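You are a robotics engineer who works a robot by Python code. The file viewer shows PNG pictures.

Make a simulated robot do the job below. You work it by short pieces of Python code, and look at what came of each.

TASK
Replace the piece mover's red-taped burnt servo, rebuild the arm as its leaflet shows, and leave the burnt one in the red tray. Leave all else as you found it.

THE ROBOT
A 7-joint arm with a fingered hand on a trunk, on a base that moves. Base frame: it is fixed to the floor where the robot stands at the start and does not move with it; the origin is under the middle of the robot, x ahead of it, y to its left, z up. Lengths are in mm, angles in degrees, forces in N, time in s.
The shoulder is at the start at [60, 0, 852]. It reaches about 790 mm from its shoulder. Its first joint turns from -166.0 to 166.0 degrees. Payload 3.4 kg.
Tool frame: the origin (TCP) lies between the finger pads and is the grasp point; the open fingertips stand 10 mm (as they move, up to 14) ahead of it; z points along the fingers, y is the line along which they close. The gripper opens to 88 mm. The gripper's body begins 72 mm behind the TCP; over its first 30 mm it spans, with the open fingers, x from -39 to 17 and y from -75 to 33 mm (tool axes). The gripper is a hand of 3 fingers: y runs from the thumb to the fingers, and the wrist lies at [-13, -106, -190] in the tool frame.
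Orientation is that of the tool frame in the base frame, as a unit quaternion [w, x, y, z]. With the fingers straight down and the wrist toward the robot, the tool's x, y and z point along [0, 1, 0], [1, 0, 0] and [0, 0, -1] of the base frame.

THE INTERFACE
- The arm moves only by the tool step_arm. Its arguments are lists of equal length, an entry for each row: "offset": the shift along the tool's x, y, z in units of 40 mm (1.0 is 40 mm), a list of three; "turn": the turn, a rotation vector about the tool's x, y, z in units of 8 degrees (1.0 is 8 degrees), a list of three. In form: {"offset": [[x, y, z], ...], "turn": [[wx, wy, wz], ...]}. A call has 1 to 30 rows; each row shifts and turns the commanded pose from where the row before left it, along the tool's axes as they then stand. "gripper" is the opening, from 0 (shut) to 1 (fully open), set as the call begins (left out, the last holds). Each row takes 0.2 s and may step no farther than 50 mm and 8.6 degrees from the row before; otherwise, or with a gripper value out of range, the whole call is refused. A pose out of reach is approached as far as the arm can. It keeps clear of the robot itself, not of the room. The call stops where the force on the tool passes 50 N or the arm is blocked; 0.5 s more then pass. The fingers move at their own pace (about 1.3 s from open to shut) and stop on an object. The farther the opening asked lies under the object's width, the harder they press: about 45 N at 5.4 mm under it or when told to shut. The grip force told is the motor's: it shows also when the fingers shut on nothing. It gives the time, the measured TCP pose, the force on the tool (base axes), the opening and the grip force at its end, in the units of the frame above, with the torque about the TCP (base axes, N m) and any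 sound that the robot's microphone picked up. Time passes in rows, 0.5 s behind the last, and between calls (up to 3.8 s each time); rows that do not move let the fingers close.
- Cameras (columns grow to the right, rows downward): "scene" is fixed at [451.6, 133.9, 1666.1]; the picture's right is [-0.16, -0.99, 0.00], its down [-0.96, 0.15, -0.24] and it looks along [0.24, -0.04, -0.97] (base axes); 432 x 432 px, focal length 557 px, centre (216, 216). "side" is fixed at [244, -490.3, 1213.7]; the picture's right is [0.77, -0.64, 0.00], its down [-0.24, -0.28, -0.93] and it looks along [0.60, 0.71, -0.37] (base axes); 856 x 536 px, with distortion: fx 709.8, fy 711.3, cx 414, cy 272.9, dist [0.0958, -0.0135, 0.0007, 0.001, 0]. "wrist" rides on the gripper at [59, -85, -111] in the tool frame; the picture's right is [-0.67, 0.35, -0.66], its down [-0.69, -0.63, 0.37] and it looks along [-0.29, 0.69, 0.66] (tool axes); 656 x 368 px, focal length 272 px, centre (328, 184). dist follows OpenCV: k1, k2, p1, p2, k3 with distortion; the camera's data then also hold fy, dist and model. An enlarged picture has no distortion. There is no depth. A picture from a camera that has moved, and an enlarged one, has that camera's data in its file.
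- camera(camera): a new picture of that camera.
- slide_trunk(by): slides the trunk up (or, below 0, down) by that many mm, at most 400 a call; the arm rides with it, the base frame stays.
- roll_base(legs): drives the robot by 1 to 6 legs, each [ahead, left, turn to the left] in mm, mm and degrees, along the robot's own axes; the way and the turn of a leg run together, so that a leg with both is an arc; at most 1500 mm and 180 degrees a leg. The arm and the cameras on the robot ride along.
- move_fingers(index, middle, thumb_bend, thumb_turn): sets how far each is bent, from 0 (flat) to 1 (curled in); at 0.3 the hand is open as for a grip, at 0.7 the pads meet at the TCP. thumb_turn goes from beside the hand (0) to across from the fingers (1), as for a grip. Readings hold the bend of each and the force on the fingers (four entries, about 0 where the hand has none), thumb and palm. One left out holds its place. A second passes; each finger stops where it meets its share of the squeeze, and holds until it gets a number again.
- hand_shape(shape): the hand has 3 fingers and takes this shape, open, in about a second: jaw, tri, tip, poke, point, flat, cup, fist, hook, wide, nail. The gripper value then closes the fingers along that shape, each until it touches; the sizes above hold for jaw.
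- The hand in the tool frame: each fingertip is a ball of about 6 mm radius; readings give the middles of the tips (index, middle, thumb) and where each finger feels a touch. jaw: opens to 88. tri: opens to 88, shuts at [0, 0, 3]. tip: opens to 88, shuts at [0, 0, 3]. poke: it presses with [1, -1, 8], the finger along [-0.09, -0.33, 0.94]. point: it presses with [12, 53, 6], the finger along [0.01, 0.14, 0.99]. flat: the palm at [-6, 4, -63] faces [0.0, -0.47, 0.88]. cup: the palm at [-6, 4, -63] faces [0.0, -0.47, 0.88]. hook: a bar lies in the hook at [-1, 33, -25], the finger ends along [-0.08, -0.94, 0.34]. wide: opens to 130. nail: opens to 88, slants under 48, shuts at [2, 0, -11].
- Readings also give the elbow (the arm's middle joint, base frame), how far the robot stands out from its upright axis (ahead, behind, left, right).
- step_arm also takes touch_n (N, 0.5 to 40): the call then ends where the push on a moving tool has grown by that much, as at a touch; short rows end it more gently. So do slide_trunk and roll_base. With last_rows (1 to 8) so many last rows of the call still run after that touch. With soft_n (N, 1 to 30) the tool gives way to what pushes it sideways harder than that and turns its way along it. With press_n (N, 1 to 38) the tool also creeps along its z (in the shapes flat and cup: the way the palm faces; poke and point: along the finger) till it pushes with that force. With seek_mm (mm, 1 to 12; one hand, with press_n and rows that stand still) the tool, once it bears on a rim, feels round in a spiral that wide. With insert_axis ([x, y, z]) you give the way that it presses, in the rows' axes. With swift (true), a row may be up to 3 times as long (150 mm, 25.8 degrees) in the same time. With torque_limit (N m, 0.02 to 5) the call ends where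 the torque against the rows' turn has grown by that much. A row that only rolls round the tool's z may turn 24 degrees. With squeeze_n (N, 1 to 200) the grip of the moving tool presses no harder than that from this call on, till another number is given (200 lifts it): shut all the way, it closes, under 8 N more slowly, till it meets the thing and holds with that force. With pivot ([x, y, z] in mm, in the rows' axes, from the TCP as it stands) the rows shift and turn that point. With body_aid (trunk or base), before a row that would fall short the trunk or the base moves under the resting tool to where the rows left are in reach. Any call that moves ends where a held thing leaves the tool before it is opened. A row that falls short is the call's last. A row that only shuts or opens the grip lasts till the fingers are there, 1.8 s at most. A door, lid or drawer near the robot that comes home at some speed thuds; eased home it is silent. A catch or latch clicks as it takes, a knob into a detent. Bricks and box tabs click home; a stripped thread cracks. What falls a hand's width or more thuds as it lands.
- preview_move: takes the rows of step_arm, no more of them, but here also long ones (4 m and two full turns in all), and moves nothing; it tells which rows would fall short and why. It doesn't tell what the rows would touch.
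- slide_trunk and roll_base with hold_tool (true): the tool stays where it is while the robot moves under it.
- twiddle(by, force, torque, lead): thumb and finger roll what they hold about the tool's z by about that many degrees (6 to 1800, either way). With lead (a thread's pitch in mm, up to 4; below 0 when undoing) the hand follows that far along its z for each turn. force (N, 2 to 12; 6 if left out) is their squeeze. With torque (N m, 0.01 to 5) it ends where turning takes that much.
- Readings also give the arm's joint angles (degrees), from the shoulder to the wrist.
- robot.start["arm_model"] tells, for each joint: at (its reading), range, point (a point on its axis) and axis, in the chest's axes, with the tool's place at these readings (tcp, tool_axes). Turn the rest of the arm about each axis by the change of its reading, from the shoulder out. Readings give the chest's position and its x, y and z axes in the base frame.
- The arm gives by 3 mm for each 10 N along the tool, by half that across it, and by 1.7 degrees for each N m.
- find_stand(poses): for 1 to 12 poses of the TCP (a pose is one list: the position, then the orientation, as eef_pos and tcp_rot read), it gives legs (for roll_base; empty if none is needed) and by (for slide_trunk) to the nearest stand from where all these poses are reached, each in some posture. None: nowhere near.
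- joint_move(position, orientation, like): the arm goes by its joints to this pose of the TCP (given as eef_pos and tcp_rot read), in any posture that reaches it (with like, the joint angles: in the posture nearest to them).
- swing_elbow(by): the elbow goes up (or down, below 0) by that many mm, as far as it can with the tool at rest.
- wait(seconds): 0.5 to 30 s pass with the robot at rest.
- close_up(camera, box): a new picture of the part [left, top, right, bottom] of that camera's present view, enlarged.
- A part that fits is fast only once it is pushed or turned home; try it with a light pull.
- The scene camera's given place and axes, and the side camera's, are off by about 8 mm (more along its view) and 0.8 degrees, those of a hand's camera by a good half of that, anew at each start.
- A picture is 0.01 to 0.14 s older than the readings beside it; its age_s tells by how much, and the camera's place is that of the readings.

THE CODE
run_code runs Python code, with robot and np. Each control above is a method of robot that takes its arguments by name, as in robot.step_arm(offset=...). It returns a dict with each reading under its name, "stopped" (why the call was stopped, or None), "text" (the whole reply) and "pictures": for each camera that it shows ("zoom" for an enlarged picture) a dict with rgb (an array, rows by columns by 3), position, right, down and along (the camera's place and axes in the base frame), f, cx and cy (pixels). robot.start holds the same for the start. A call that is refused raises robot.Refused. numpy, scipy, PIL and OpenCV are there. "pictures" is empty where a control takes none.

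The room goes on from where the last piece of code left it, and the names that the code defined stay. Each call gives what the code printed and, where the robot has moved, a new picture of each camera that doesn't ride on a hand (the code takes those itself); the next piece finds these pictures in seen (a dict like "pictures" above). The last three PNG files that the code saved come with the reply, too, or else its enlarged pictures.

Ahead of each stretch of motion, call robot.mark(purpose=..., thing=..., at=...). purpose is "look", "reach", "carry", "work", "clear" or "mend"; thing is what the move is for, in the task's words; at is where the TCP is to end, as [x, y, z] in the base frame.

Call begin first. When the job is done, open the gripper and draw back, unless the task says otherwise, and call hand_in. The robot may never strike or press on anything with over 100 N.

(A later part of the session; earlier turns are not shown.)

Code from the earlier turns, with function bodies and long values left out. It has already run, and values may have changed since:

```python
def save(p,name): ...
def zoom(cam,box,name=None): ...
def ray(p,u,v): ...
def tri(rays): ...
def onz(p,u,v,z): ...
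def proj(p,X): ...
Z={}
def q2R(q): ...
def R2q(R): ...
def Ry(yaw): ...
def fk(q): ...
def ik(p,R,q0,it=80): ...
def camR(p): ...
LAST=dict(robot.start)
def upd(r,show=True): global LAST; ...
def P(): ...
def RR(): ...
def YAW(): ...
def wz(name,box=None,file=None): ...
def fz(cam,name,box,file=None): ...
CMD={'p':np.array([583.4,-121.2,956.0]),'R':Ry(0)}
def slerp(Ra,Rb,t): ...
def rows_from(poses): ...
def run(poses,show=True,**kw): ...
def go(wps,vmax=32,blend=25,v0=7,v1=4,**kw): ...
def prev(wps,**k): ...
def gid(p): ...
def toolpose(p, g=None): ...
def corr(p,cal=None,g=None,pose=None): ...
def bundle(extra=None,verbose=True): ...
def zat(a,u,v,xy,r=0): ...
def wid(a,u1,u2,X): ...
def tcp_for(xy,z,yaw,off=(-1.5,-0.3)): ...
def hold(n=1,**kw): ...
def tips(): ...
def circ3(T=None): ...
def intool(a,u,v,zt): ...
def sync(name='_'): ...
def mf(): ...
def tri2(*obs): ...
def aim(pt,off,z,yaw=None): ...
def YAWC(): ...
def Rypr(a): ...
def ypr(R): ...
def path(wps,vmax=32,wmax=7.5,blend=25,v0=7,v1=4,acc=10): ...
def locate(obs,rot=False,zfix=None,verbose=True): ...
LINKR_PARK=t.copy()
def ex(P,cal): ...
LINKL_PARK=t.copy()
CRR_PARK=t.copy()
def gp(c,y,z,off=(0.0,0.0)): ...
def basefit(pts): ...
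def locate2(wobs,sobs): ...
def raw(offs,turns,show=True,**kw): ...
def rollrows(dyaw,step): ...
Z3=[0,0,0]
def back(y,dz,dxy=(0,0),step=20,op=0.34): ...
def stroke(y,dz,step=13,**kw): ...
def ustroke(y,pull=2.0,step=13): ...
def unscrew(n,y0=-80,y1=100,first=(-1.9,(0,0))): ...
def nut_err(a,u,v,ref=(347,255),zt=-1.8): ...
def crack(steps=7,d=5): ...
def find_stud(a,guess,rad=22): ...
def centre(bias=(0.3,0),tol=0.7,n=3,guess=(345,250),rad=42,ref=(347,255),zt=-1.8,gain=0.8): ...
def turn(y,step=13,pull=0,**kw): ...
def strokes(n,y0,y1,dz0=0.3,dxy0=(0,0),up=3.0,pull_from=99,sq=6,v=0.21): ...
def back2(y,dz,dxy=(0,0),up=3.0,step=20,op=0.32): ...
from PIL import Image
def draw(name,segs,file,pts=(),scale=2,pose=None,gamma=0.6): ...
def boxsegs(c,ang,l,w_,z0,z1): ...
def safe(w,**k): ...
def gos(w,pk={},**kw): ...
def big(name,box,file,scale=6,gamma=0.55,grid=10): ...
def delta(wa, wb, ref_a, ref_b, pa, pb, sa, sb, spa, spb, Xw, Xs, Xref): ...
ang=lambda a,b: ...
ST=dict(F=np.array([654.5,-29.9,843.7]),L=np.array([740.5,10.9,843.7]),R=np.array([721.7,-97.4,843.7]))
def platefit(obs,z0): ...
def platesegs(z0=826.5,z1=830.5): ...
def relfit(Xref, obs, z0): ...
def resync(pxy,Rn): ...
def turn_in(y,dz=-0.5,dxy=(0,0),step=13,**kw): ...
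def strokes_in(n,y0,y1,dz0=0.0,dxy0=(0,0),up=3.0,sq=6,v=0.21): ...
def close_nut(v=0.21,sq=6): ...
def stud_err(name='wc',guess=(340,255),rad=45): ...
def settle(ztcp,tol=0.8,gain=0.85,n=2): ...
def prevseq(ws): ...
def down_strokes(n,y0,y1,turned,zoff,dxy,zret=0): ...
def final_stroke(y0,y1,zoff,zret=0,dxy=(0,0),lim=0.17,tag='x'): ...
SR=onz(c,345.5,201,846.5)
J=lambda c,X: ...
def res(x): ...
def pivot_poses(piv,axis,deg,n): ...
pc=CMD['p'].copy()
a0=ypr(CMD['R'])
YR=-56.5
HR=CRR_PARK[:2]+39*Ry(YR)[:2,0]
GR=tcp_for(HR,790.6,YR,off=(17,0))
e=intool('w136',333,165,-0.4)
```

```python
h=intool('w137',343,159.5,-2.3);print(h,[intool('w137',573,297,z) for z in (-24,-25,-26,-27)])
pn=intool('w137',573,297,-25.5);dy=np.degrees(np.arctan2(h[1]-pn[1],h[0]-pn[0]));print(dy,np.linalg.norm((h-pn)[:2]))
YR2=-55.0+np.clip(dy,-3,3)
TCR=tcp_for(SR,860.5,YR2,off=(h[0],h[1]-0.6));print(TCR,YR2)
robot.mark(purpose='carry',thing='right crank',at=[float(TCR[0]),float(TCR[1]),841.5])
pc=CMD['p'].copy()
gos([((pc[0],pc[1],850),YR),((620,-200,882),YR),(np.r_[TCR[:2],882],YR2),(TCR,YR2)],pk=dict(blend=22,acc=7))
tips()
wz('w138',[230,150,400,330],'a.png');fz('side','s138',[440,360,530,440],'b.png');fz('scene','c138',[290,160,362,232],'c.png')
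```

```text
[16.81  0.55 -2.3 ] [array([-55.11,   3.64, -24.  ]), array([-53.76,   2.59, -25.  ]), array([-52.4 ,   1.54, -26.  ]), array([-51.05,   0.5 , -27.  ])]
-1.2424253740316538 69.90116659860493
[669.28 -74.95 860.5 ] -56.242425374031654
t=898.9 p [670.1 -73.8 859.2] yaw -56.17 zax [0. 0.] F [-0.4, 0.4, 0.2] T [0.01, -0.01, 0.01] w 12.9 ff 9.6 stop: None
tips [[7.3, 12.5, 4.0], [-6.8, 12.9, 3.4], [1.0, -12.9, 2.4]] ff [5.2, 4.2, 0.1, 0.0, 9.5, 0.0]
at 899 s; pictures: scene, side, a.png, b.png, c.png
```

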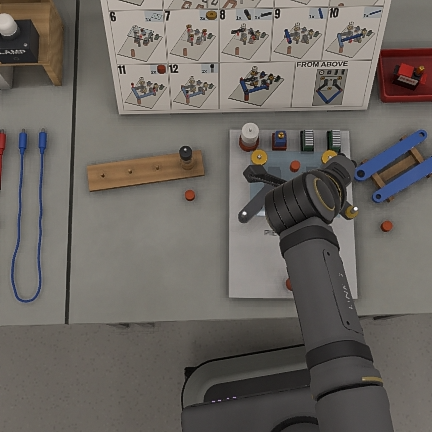

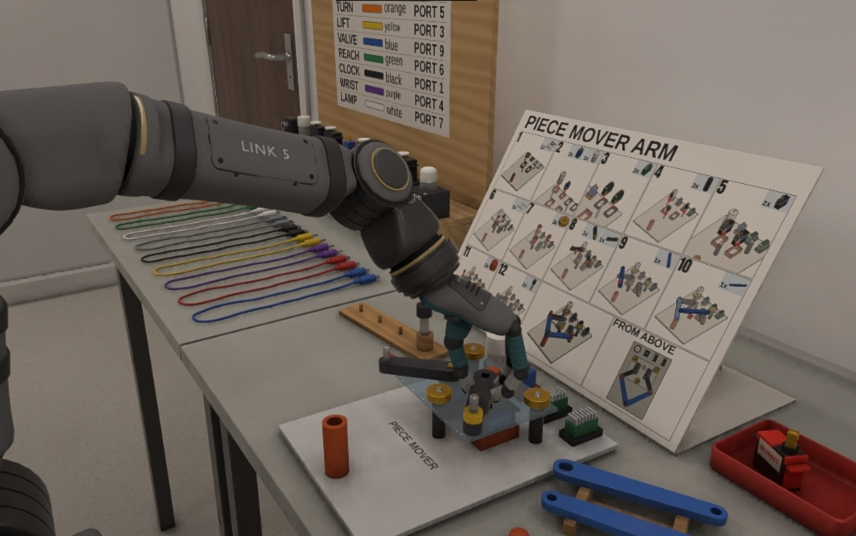

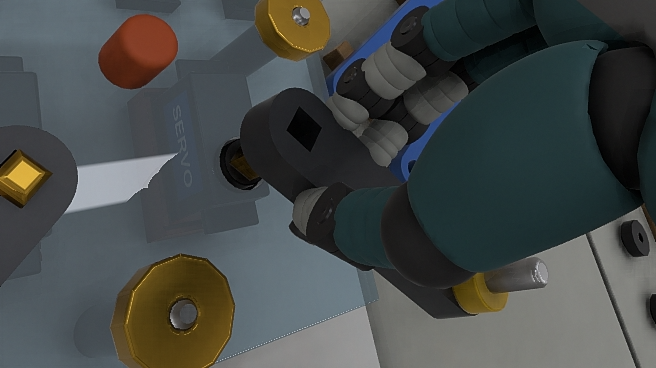

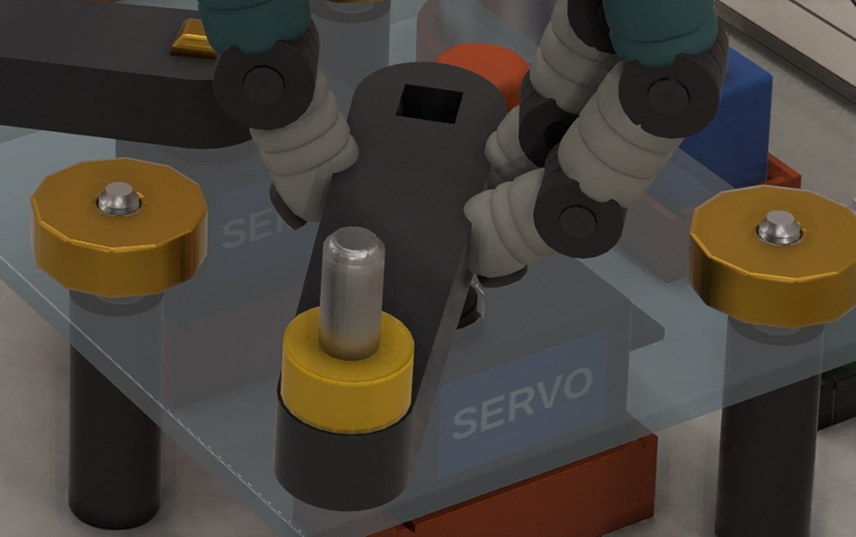

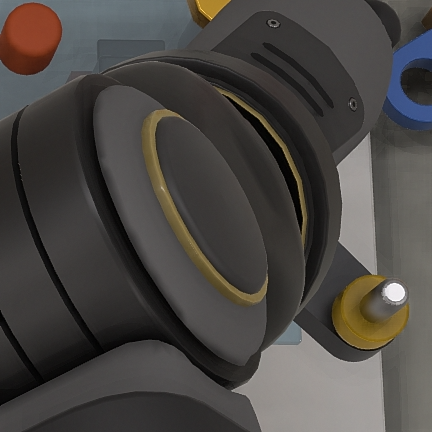

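```python
Image.fromarray(big('w138',[200,80,350,210],None,6,gamma=0.45)).save('a.png')
XS=onz(corr(Z['s120']),378.5,377,846.5);ref=proj(corr(Z['s138']),XS);print(XS,ref)
x=relfit(np.r_[SR[:2],831.5],[('s138',(429.5,103.7),ref,SR),('w138',(305,129),(243,163.5))],862)
x2=relfit(np.r_[SR[:2],831.5],[('s138',(429.5,103.7),ref,SR),('w138',(305,129),(186,316),ST['F']),('w138',(305,129),(301,15),ST['R'])],862)
pt,_=tri2(('s138',353,238),('c138',395,292));print(pt,ang(pt,np.r_[SR[:2]+x[:2],0]),np.linalg.norm(pt[:2]-SR[:2]-x[:2]))
```

```text
[682.92 -65.57 846.5 ] [432.39 203.64]
dx dy z [  0.34   1.12 862.53] res [ 0.36 -0.21 -0.13  0.4 ]
dx dy z [  0.3    1.21 862.45] res [ 0.27 -0.16  0.61 -0.09 -0.7   0.38]
[ 626.56 -106.4   882.51] -143.6435013333913 70.77774404401757
at 899 s; pictures: a.png
```

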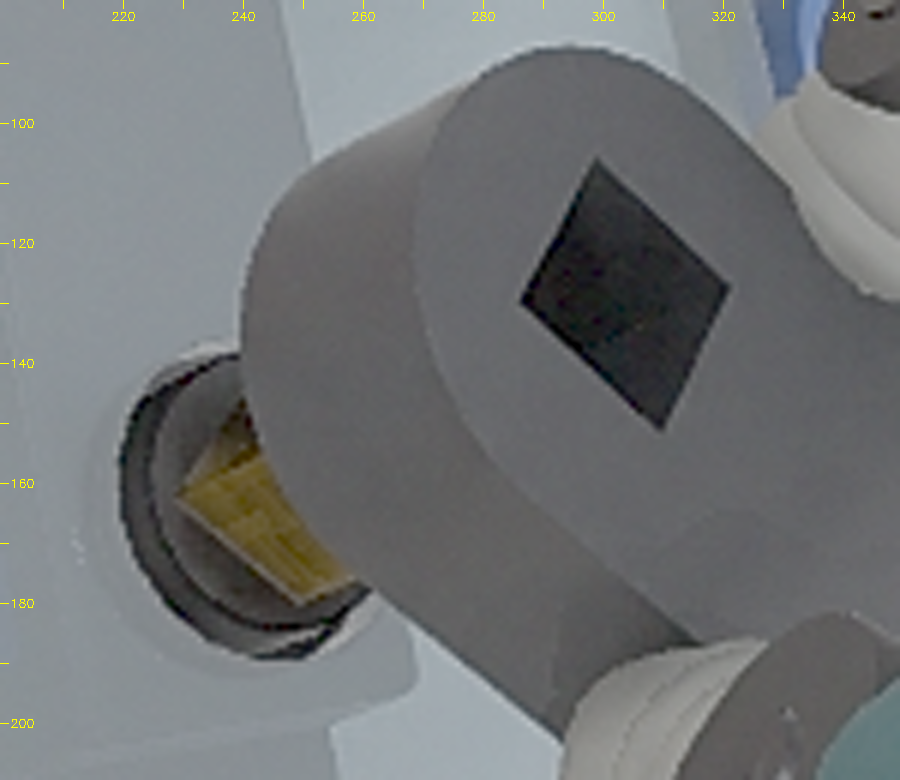

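```python
x=relfit(np.r_[SR[:2],831.5],[('s138',(429.5,103.7),ref,SR),('w138',(304,128.7),(244.3,161.3))],862)
print(intool('w137',573,297,-25.5),intool('w138',538.5,272,-25.5),intool('w137',343,159.5,-2.3),intool('w138',304,128.7,-2.3))
wz('w138b',[190,130,400,320]);Image.fromarray(np.hstack([big('w137',[470,260,600,350],None,5),big('w138b',[470,260,600,350],None,5)])).save('a.png')
Image.fromarray(np.hstack([big('w137',[270,110,400,200],None,5,gamma=.45),big('w138b',[270,110,400,200],None,5,gamma=.45)])).save('b.png')
cs_=corr(Z['s138']);print(tri2(('s138',353,238),('c138',395,292)),tri2(('s138',348,341),('c138',373,309)))
print(ang(onz(corr(Z['w138']),229,162,831.5),onz(corr(Z['w138']),250,180,831.5)),ang(onz(corr(Z['w138']),286.5,129.5,862.3),onz(corr(Z['w138']),310,151,862.3)))
```

```text
dx dy z [  0.35   1.49 862.19] res [ 0.09 -0.05 -0.03  0.1 ]
[-53.08   2.07 -25.5 ] [-50.15   0.3  -25.5 ] [16.81  0.55 -2.3 ] [16.4   0.48 -2.3 ]
(array([ 626.56, -106.4 ,  882.51]), [0.23897927253981469, 0.23897927253967455]) (array([ 627.01, -105.21,  866.24]), [0.047157341719570305, 0.04715734171946815])
34.24227900654859 34.31973561052912
at 899 s; pictures: a.png, b.png
```

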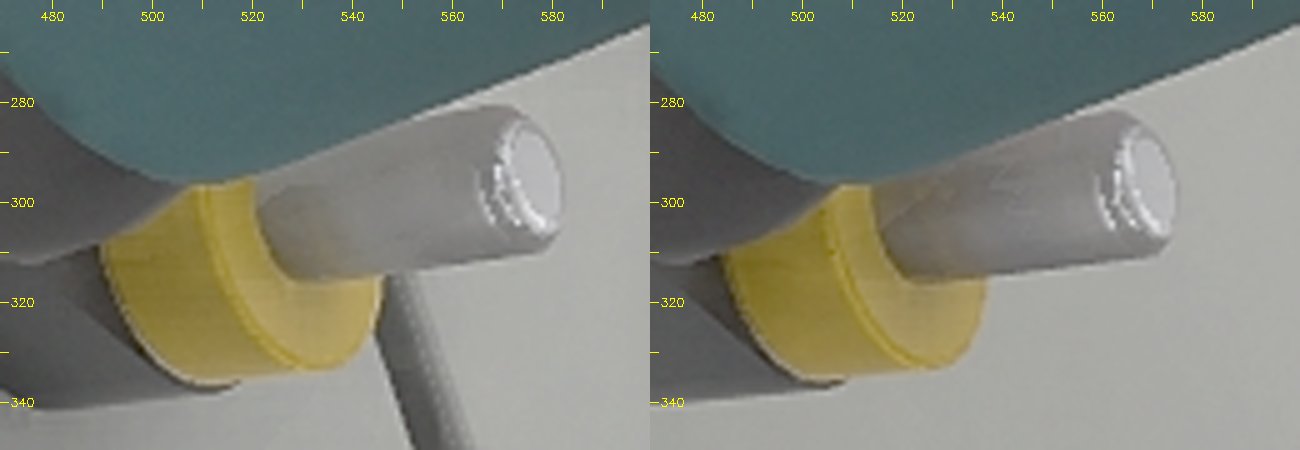

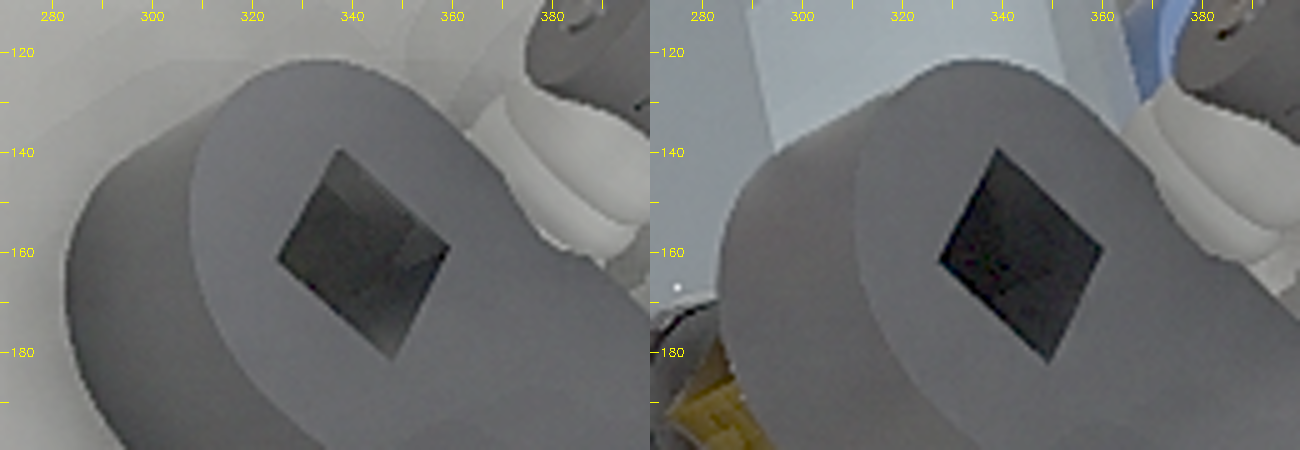

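```python
piv=CMD['p']+CMD['R']@[16.5,0,-2.3]
ps=pivot_poses(piv,CMD['R'][:,1],-2.8,2);sh=np.array([-0.35,-1.4,0])
pc,Rn=ps[-1][0]+sh,ps[-1][1]
r=run([(ps[0][0]+sh*0.6,ps[0][1]),(pc+[0,0,-0.5],Rn)]+[(pc+[0,0,-0.5-1.8*i],Rn) for i in range(1,13)],touch_n=2.5)
tips()
wz('w139',[190,130,400,320],'a.png');fz('side','s139',[440,360,530,440],'b.png')
```

```text
t=902.4 p [668.  -74.7 840.1] yaw -56.28 zax [-2.26 -1.64] F [0.2, -0.6, -0.1] T [0.01, 0.0, 0.0] w 12.1 ff 9.8 stop: stopped in row 14: the force on the tool changed by as much as was asked; the commanded pose now lies on the row's line, as far along as the tool got
STOPPED stopped in row 14: the force on the tool changed by as much as was asked; the commanded pose now lies on the row's line, as far along as the tool got
tips [[7.1, 8.8, 2.0], [-7.0, 10.4, 2.3], [0.5, -10.5, 1.9]] ff [3.2, 3.5, 0.0, 0.2, 6.5, 0.0]
at 902 s; pictures: scene, side, a.png, b.png
```

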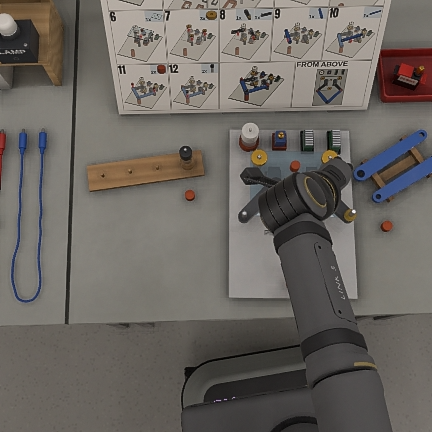

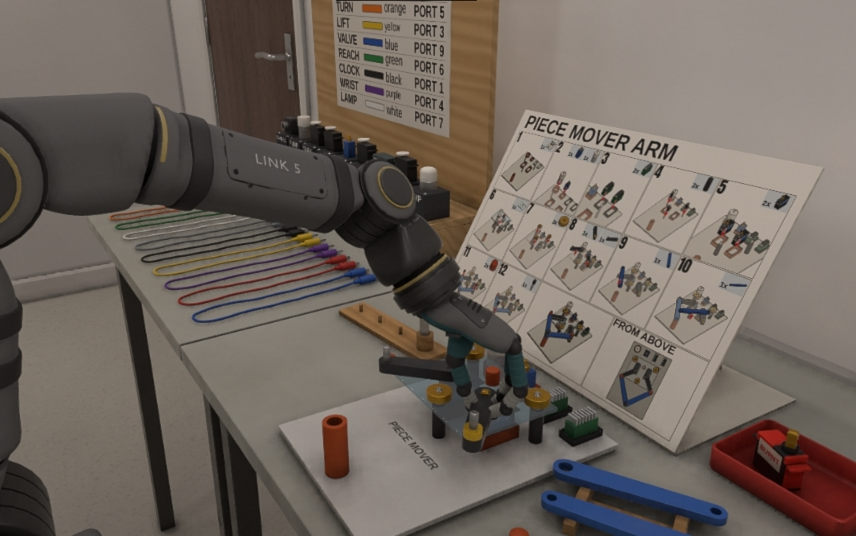

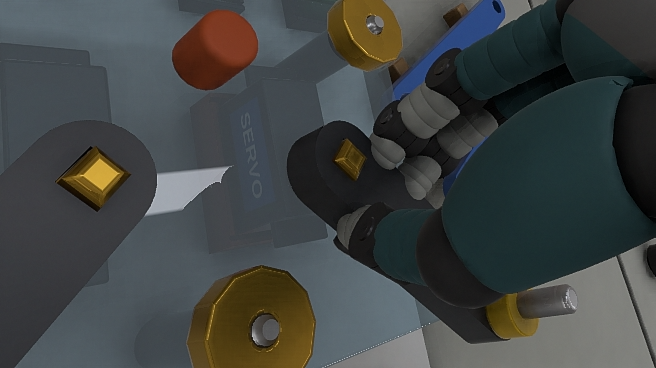

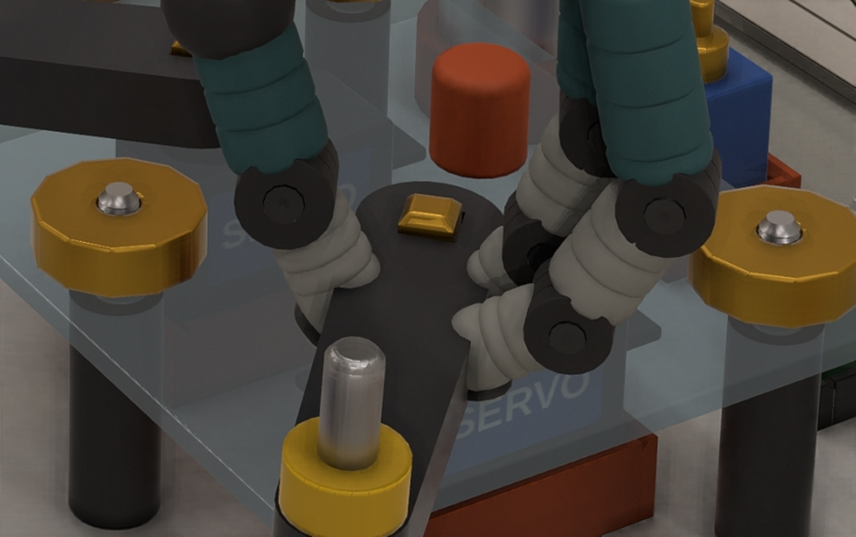

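```python
t=resync(pc,Rn);pc=CMD['p'].copy();a0=ypr(CMD['R'])
robot.mark(purpose='clear',thing='right crank',at=[float(pc[0]),float(pc[1]),880.])
hold(2,gripper=0.33)
fz('side','s140',[440,360,530,440],'c.png')
print(LINKL_PARK,LINKR_PARK)
YK=22.3;GL=LINKL_PARK+[0,0,0]
robot.mark(purpose='reach',thing='left link',at=[float(a) for a in GL])
gos([((pc[0],pc[1],888),a0),((678,-170,888),-5),(np.r_[GL[:2],860],YK),(GL+[0,0,5],YK)],pk=dict(blend=20),gripper=0.36)
wz('w140',None,'a.png');print(toolpose(Z['w140'])[0],LAST['elbow'])
fz('scene','c140',[225,165,365,305],'b.png')
```

```text
t=903.9 p [667.7 -74.2 840.1] yaw -56.28 zax [-2.26 -1.64] F [0.4, -0.7, 0.8] T [-0.01, -0.02, -0.01] w 29.6 ff 0.0 stop: None
[ 680.85 -227.96  799.52] [ 724.69 -209.14  798.16]
t=907.7 p [ 681.3 -227.9  803. ] yaw 22.18 zax [0.32 0.06] F [-0.6, -0.7, -0.6] T [0.0, 0.0, 0.0] w 33.1 ff 0.1 stop: None
[ 681.58 -228.27  803.18] [373.7, -69.8, 1073.0]
at 908 s; pictures: scene, side, c.png, a.png, b.png
```

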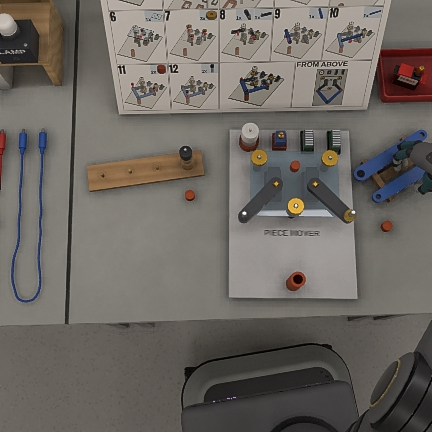

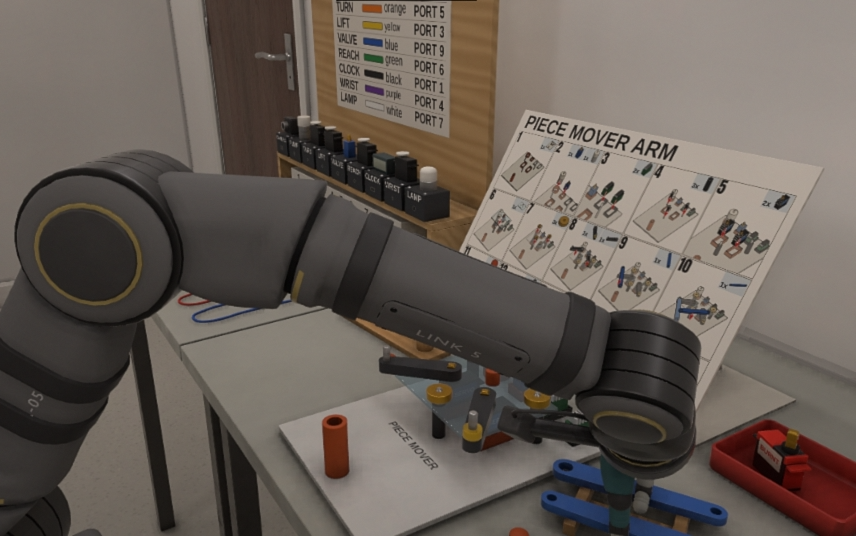

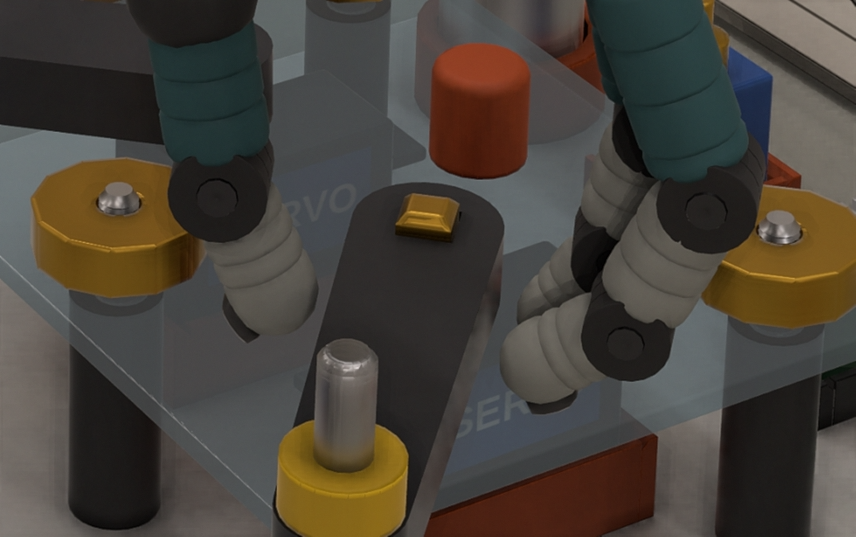

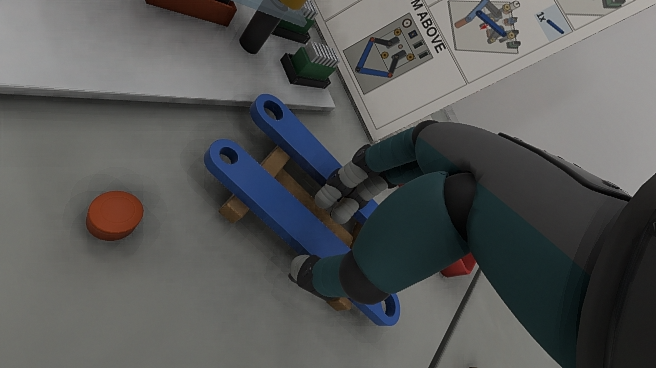

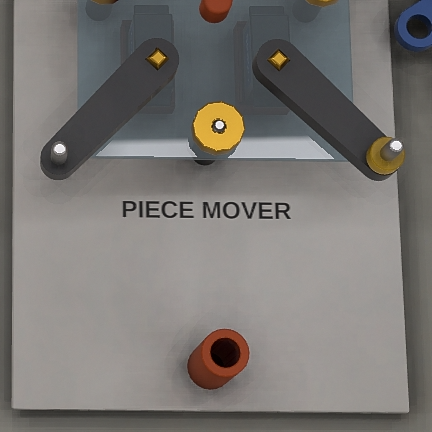

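```python
fz('scene','c140L',[208,177,280,249]);fz('scene','c140R',[316,177,388,249]);fz('scene','c140P',[260,245,332,317])
Image.fromarray(np.hstack([big(k,[150,150,300,300],None,3) for k in ('c140L','c140R','c140P')])).save('a.png')
fz('side','s140b',[315,335,555,485],'b.png')
wz('w140b',[190,120,420,340]);Image.fromarray(big('w140b',[150,0,520,368],None,3)).save('c.png')
```

```text
at 908 s; pictures: a.png, b.png, c.png
```

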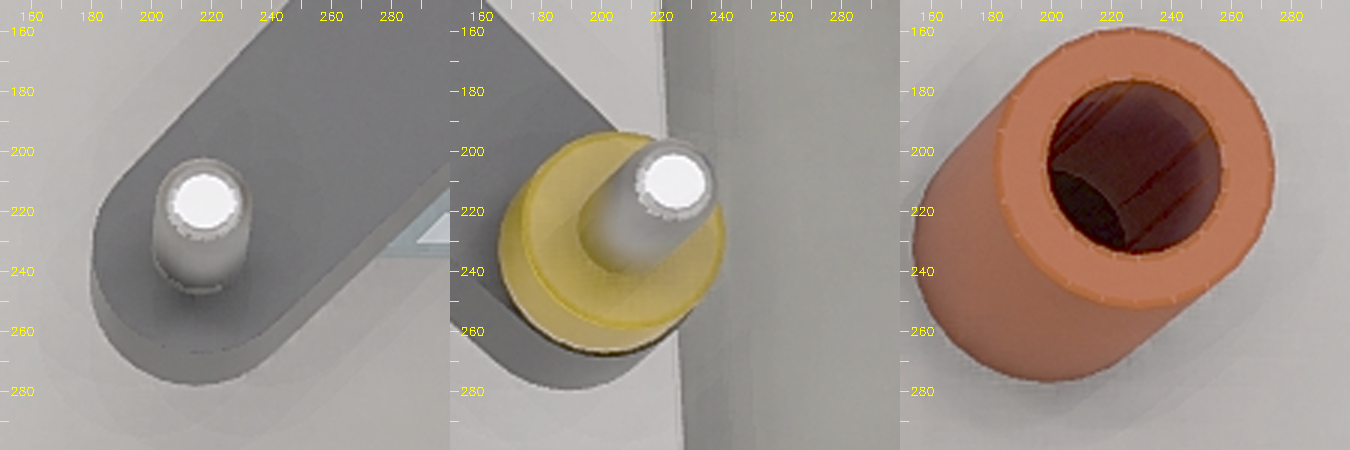

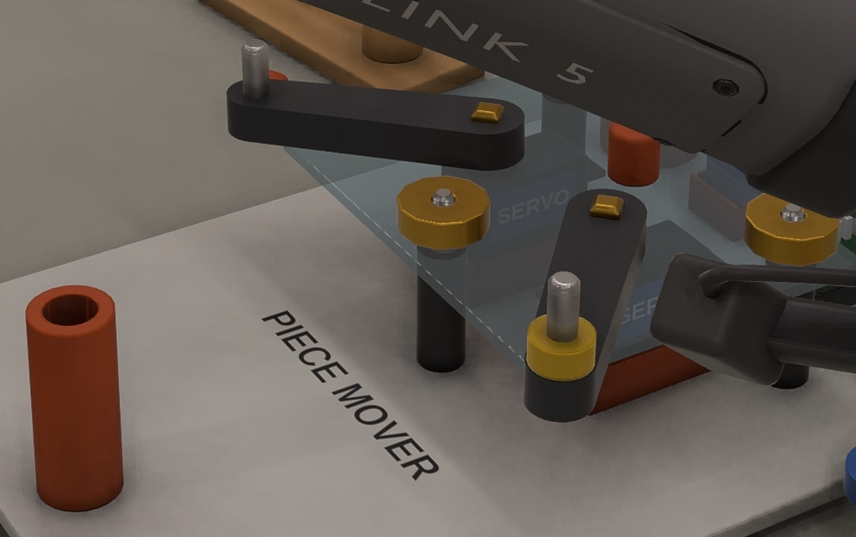

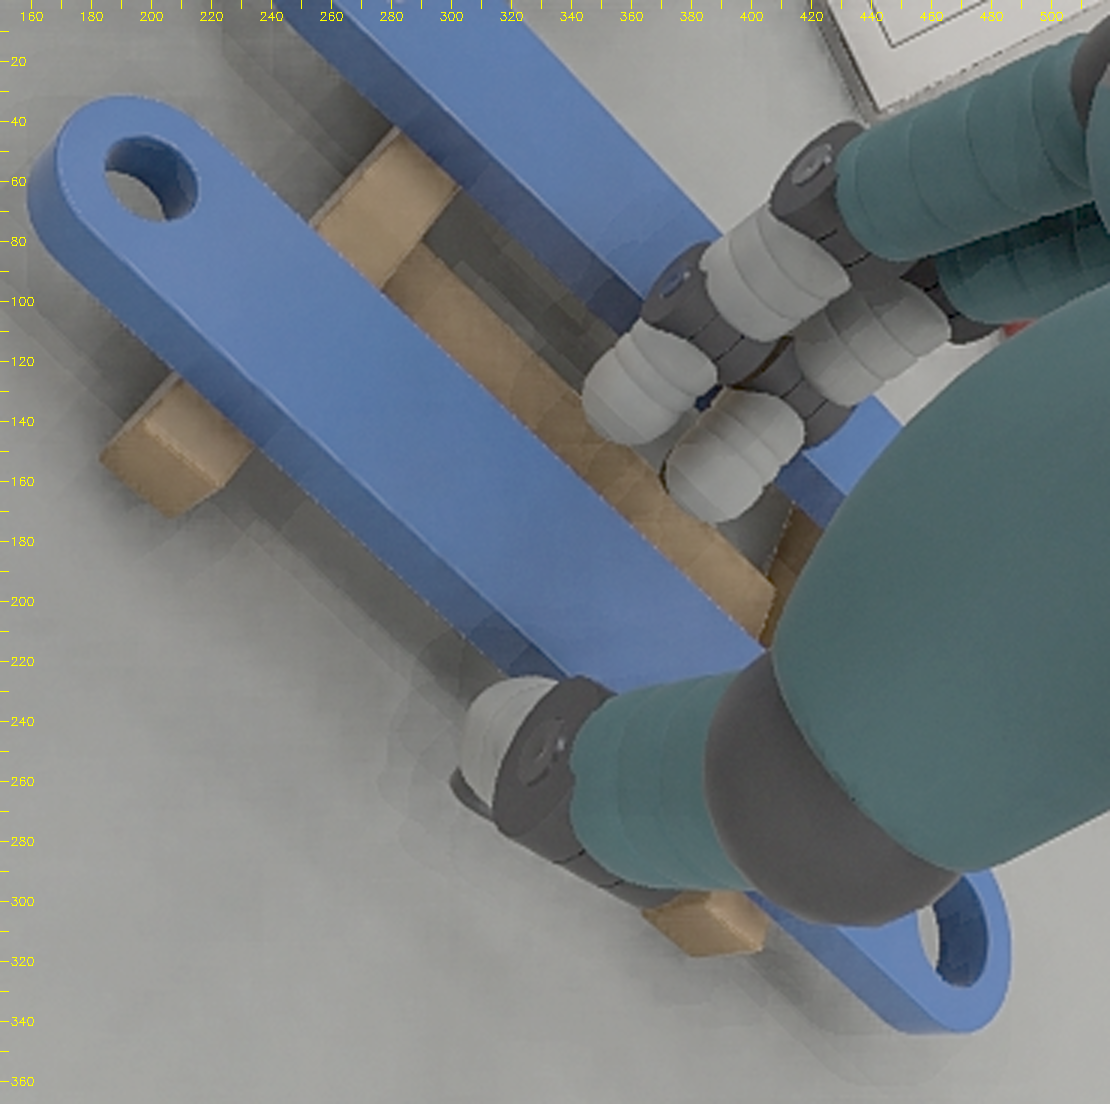

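```python
PL,e1=tri2(('c140L',217.5,216.5),('s140b',254,44));PR_,e2=tri2(('c140R',224,210),('s140b',564,277));PP,e3=tri2(('c140P',228,205.5),('s140b',70,309))
print(PL,e1,PR_,e2,PP,e3)
print(np.linalg.norm((PL-PP)[:2]),ang(PL,PP),np.linalg.norm((PR_-PP)[:2]),ang(PP,PR_))
for zt in (1,2,3,4):
    a=intool('w140b',200,59,zt);b=intool('w140b',467,308,zt);print(zt,a,b,np.linalg.norm(a-b))
```

```text
[651.79  51.07 857.96] [0.2815886949050322, 0.2815886949049174] [ 625.81 -106.61  866.23] [0.16661763245373695, 0.16661763245387548] [544.26 -10.89 843.42] [0.06372874500112706, 0.06372874500112402]
124.10928891248898 29.95117365721748 125.75586112712018 130.43057547122513
1 [61.83 -2.35  1.  ] [-60.39  -2.98   1.  ] 122.22471887927307
2 [61.87 -1.6   2.  ] [-61.48  -2.23   2.  ] 123.3537043920184
3 [61.91 -0.85  3.  ] [-62.57  -1.49   3.  ] 124.48268990476373
4 [61.95 -0.1   4.  ] [-63.66  -0.74   4.  ] 125.61167541750905
at 908 s; pictures: none, as the robot has not moved
```

```python
raw([[0,-0.9/40,2.6/40],[0,-0.5/40,2.0/40]],[Z3]*2,show=False)
hold(4,gripper=0,squeeze_n=9);tips()
wz('w141',[190,120,420,340]);Image.fromarray(big('w141',[150,0,520,368],None,3)).save('a.png');print(toolpose(Z['w141'])[0])
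```

```text
t=909.9 p [ 679.5 -227.3  800.1] yaw 22.17 zax [0.22 0.13] F [0.9, 1.3, 0.7] T [0.01, 0.0, 0.02] w 17.1 ff 8.3 stop: None
tips [[6.9, 13.4, 4.6], [-7.5, 12.9, 3.6], [-0.2, -14.4, 2.3]] ff [3.9, 3.7, 0.0, 0.1, 7.4, 0.0]
[ 679.74 -228.42  799.99]
at 910 s; pictures: scene, side, a.png
```

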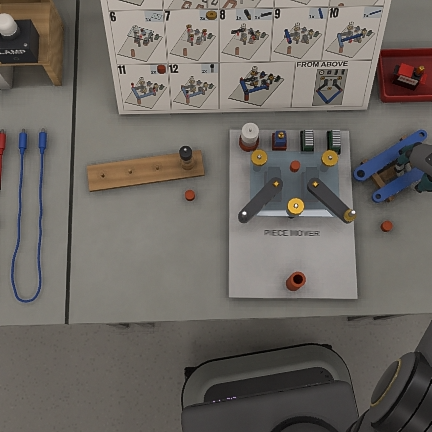

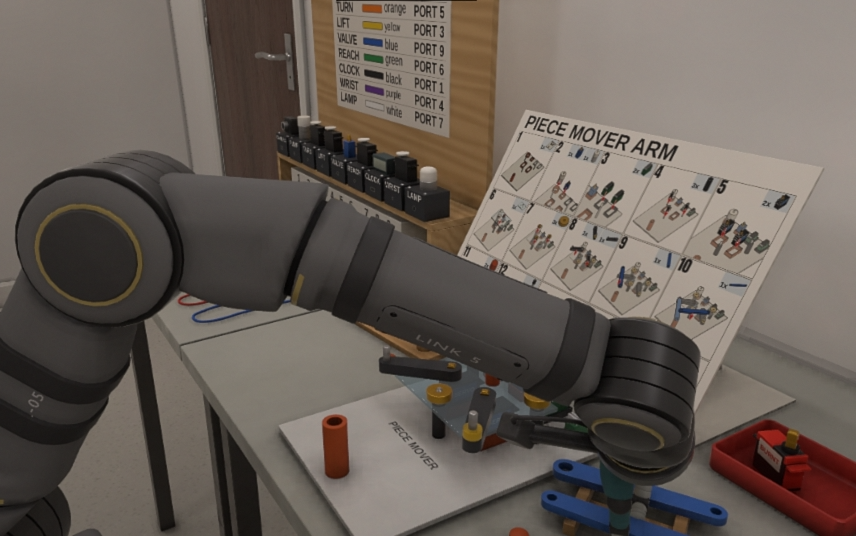

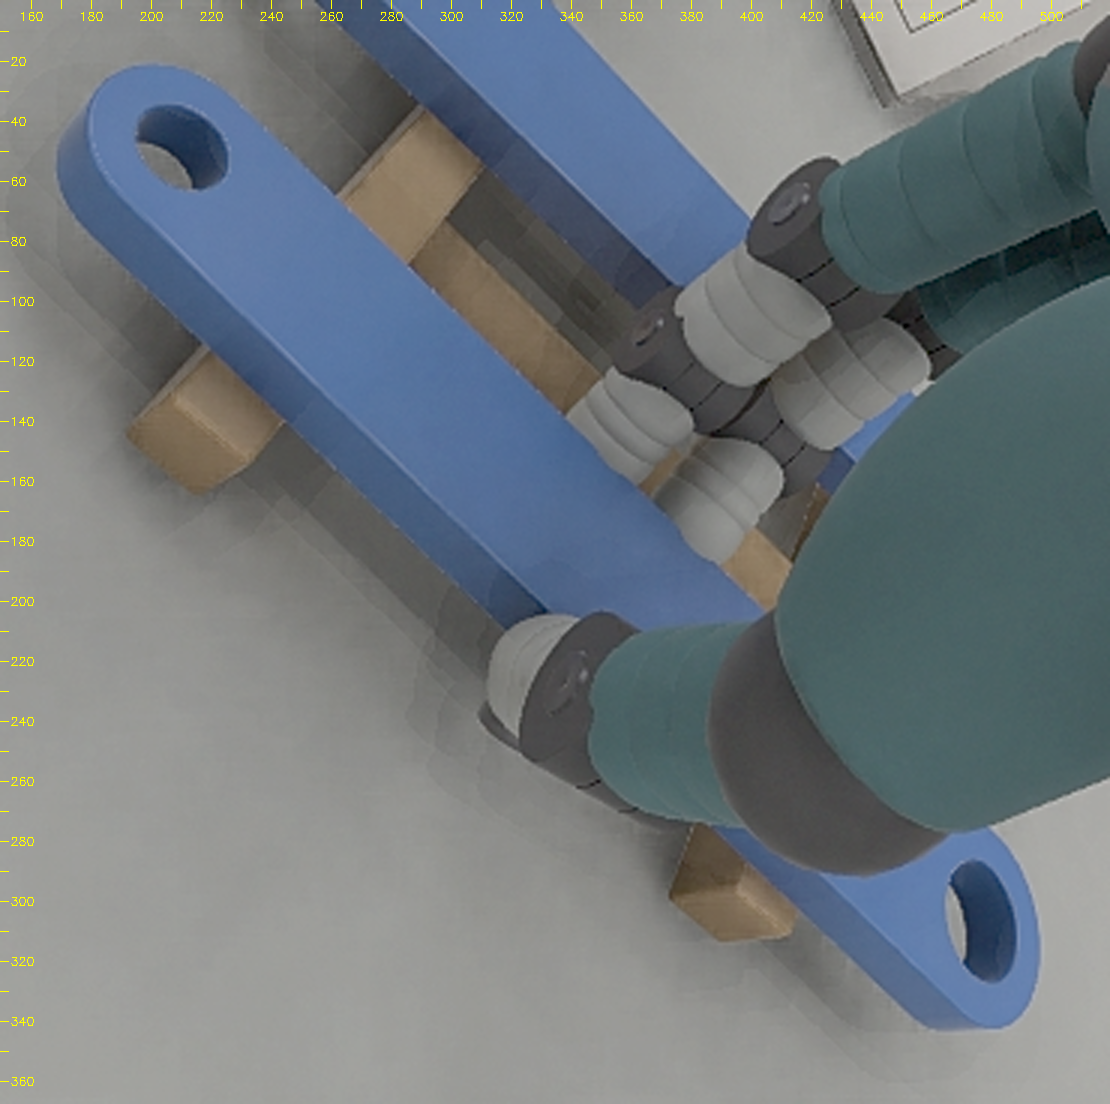

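```python
def linkin(name,pa,pb,L=124.8):
    best=min(np.arange(-6,6,0.05),key=lambda z:abs(np.linalg.norm(intool(name,*pa,z)-intool(name,*pb,z))-L))
    return intool(name,*pa,best),intool(name,*pb,best)
a,b=linkin('w141',(210.5,48.5),(476.5,306.5));print(a,b)
dy=np.degrees(np.arctan2(a[1]-b[1],a[0]-b[0]));YLK=ang(PL,PP)-90+dy
TLK=tcp_for(PL,869+a[2],YLK,off=(a[0],a[1]-0.7));print(TLK,YLK)
robot.mark(purpose='carry',thing='left link',at=[float(TLK[0]),float(TLK[1]),850.5])
pc=CMD['p'].copy()
gos([((pc[0],pc[1],860),YK),((660,-175,892),12),(np.r_[TLK[:2],890],YLK),(TLK,YLK)],pk=dict(blend=22,acc=7,wmax=6))
tips()
wz('w142',[190,120,420,340]);Image.fromarray(big('w142',[150,0,520,368],None,3)).save('a.png')
fz('side','s142',[305,310,425,440],'b.png');fz('scene','c142',[208,177,280,249],'c.png');fz('scene','c142P',[260,245,332,317])
```

```text
[61.93  1.35 -0.9 ] [-62.84  -1.11  -0.9 ]
[598.42  19.67 868.1 ] -58.919298720044694
t=914.7 p [599.   20.3 868.2] yaw -58.57 zax [ 0.17 -0.19] F [0.5, 0.2, -0.4] T [0.0, 0.02, -0.02] w 16.3 ff 8.7 stop: None
tips [[7.4, 12.2, 2.8], [-7.5, 12.9, 3.6], [-2.5, -16.0, 1.8]] ff [3.8, 3.9, 0.0, 0.0, 7.6, 0.0]
at 915 s; pictures: scene, side, a.png, b.png, c.png
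```

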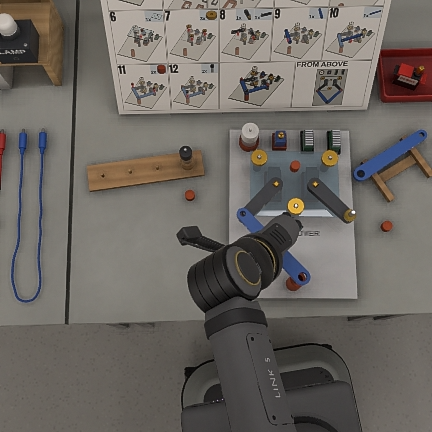

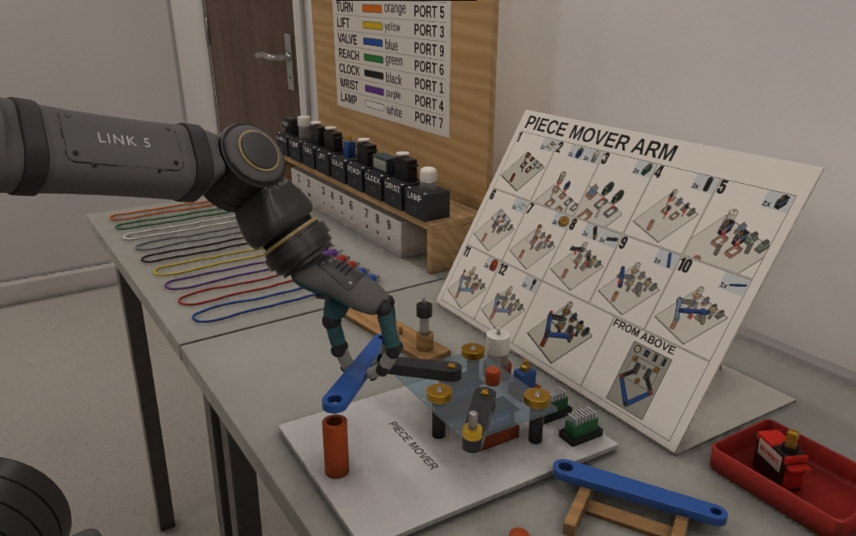

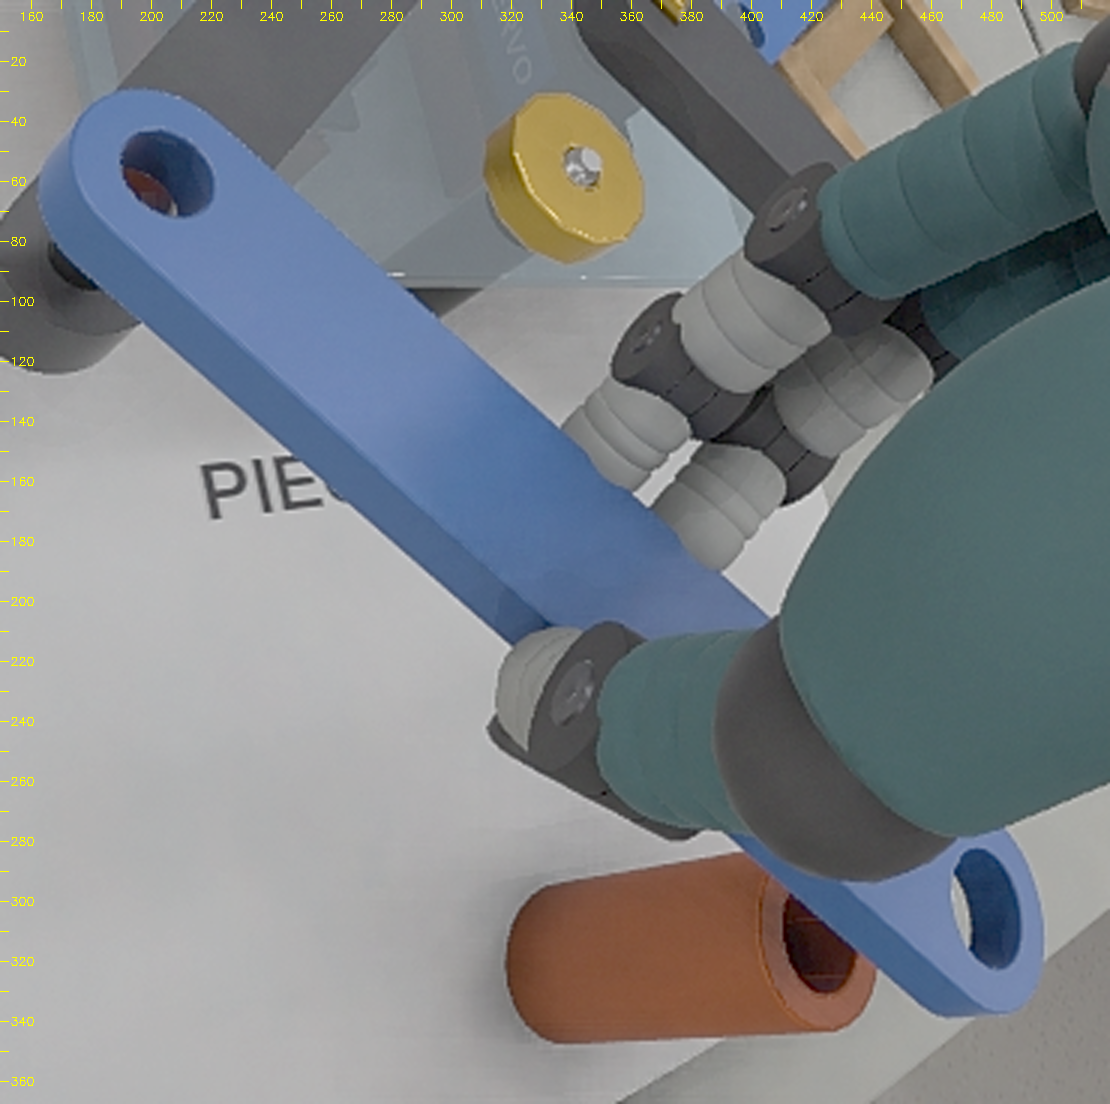

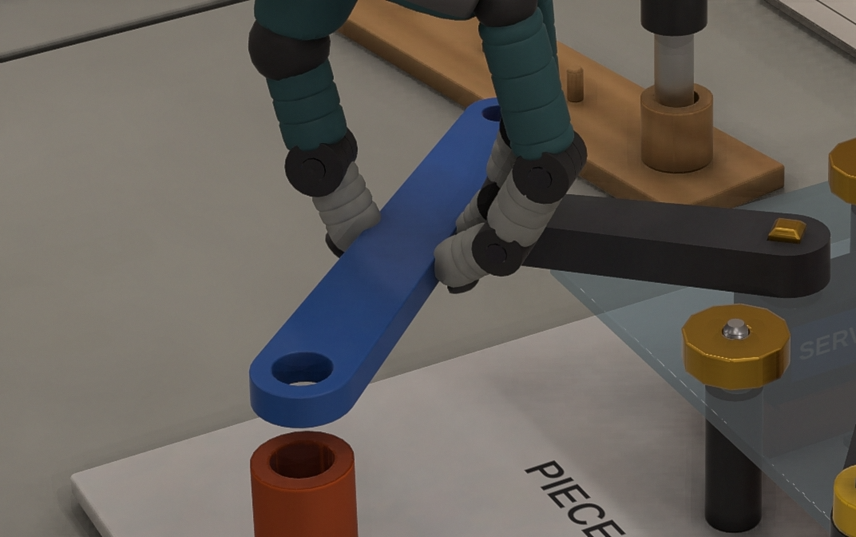

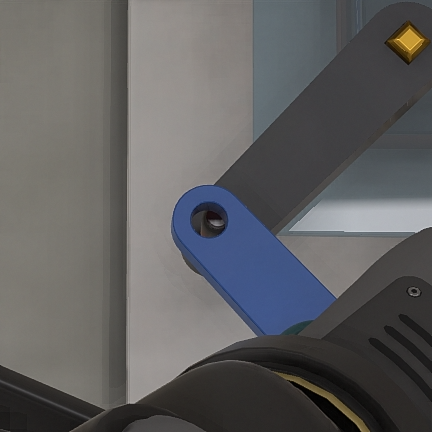

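```python
Image.fromarray(np.hstack([big('c142',[150,150,300,300],None,4),big('c142P',[180,120,330,270],None,4)])).save('a.png')
fz('side','s142L',[345,310,425,380]);Image.fromarray(big('s142L',[280,120,480,270],None,4)).save('b.png')
Image.fromarray(big('s142',[230,330,380,500],None,4)).save('c.png')
```

```text
at 915 s; pictures: a.png, b.png, c.png
```

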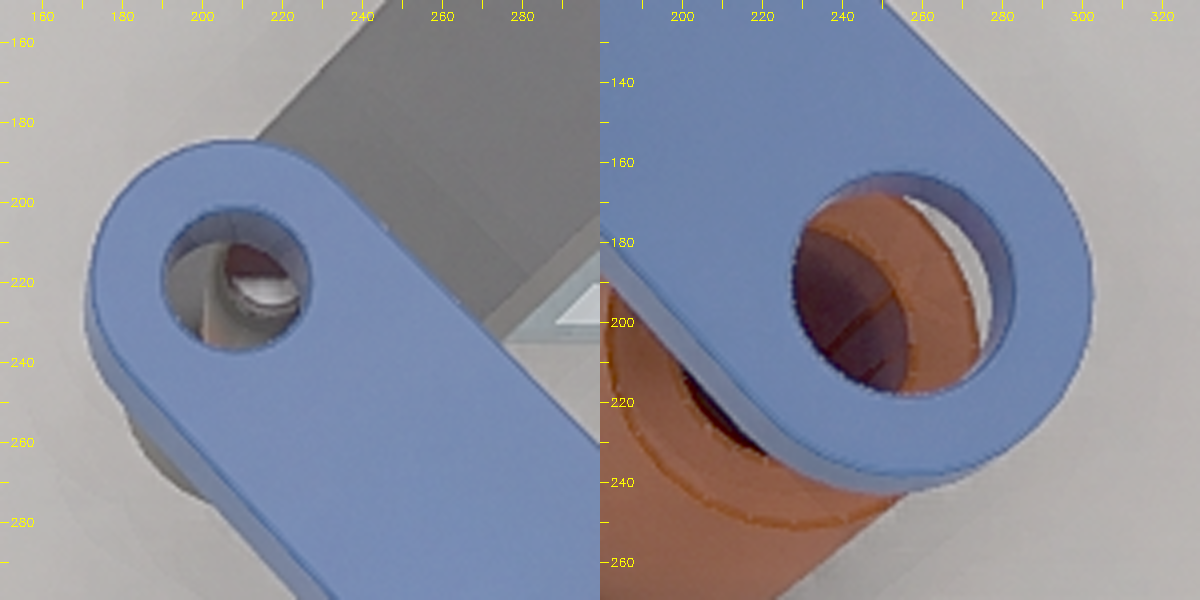

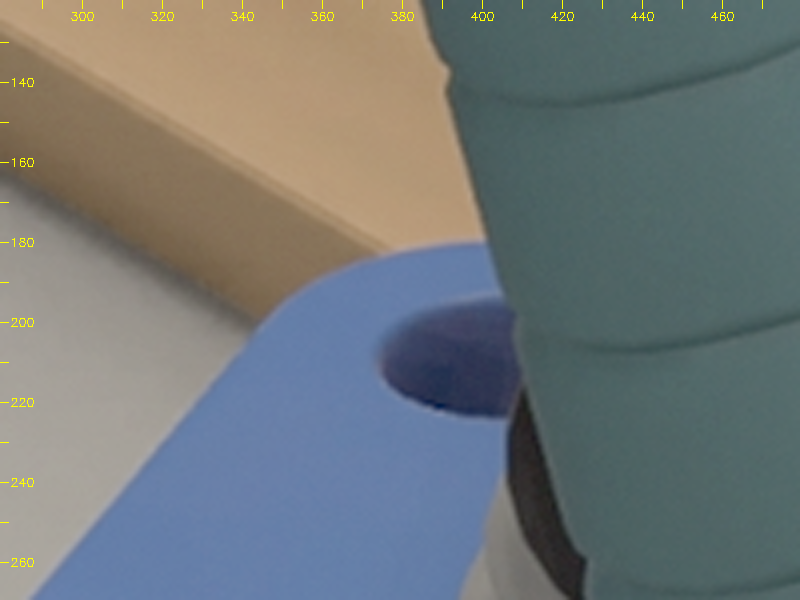

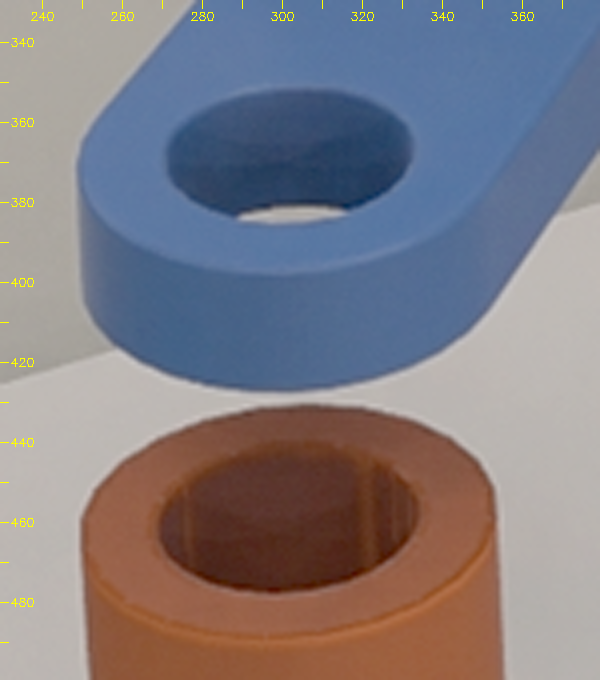

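```python
A_,ea=tri2(('c142',208.5,219),('s142L',406,208.5));B_,eb=tri2(('c142P',255,190),('s142',301.5,368.3));PP2,ep=tri2(('c142P',228,205.5),('s142',301.5,459))
print(A_,ea,A_-PL,B_,eb,B_-PP2,PP2,np.linalg.norm(A_-B_))
def link_corr(A,B,PA,PB,wa=0.5):
    th=ang(PA,PB)-ang(A,B);mid=(A*wa+B*(1-wa));tgt=(PA*wa+PB*(1-wa))
    return th,mid,(tgt-mid)[:2]
print(link_corr(A_,B_,PL,PP2))
```

```text
[649.1   54.29 868.31] [0.18862256445887035, 0.18862256445883796] [-2.7   3.22 10.36] [544.03 -13.67 867.93] [0.3074221488703166, 0.3074221488699806] [-0.21 -2.79 24.56] [544.23 -10.88 843.37] 125.13371029807959
(np.float64(-2.952552933826883), array([596.56,  20.31, 868.12]), array([ 1.45, -0.21]))
at 915 s; pictures: none, as the robot has not moved
```

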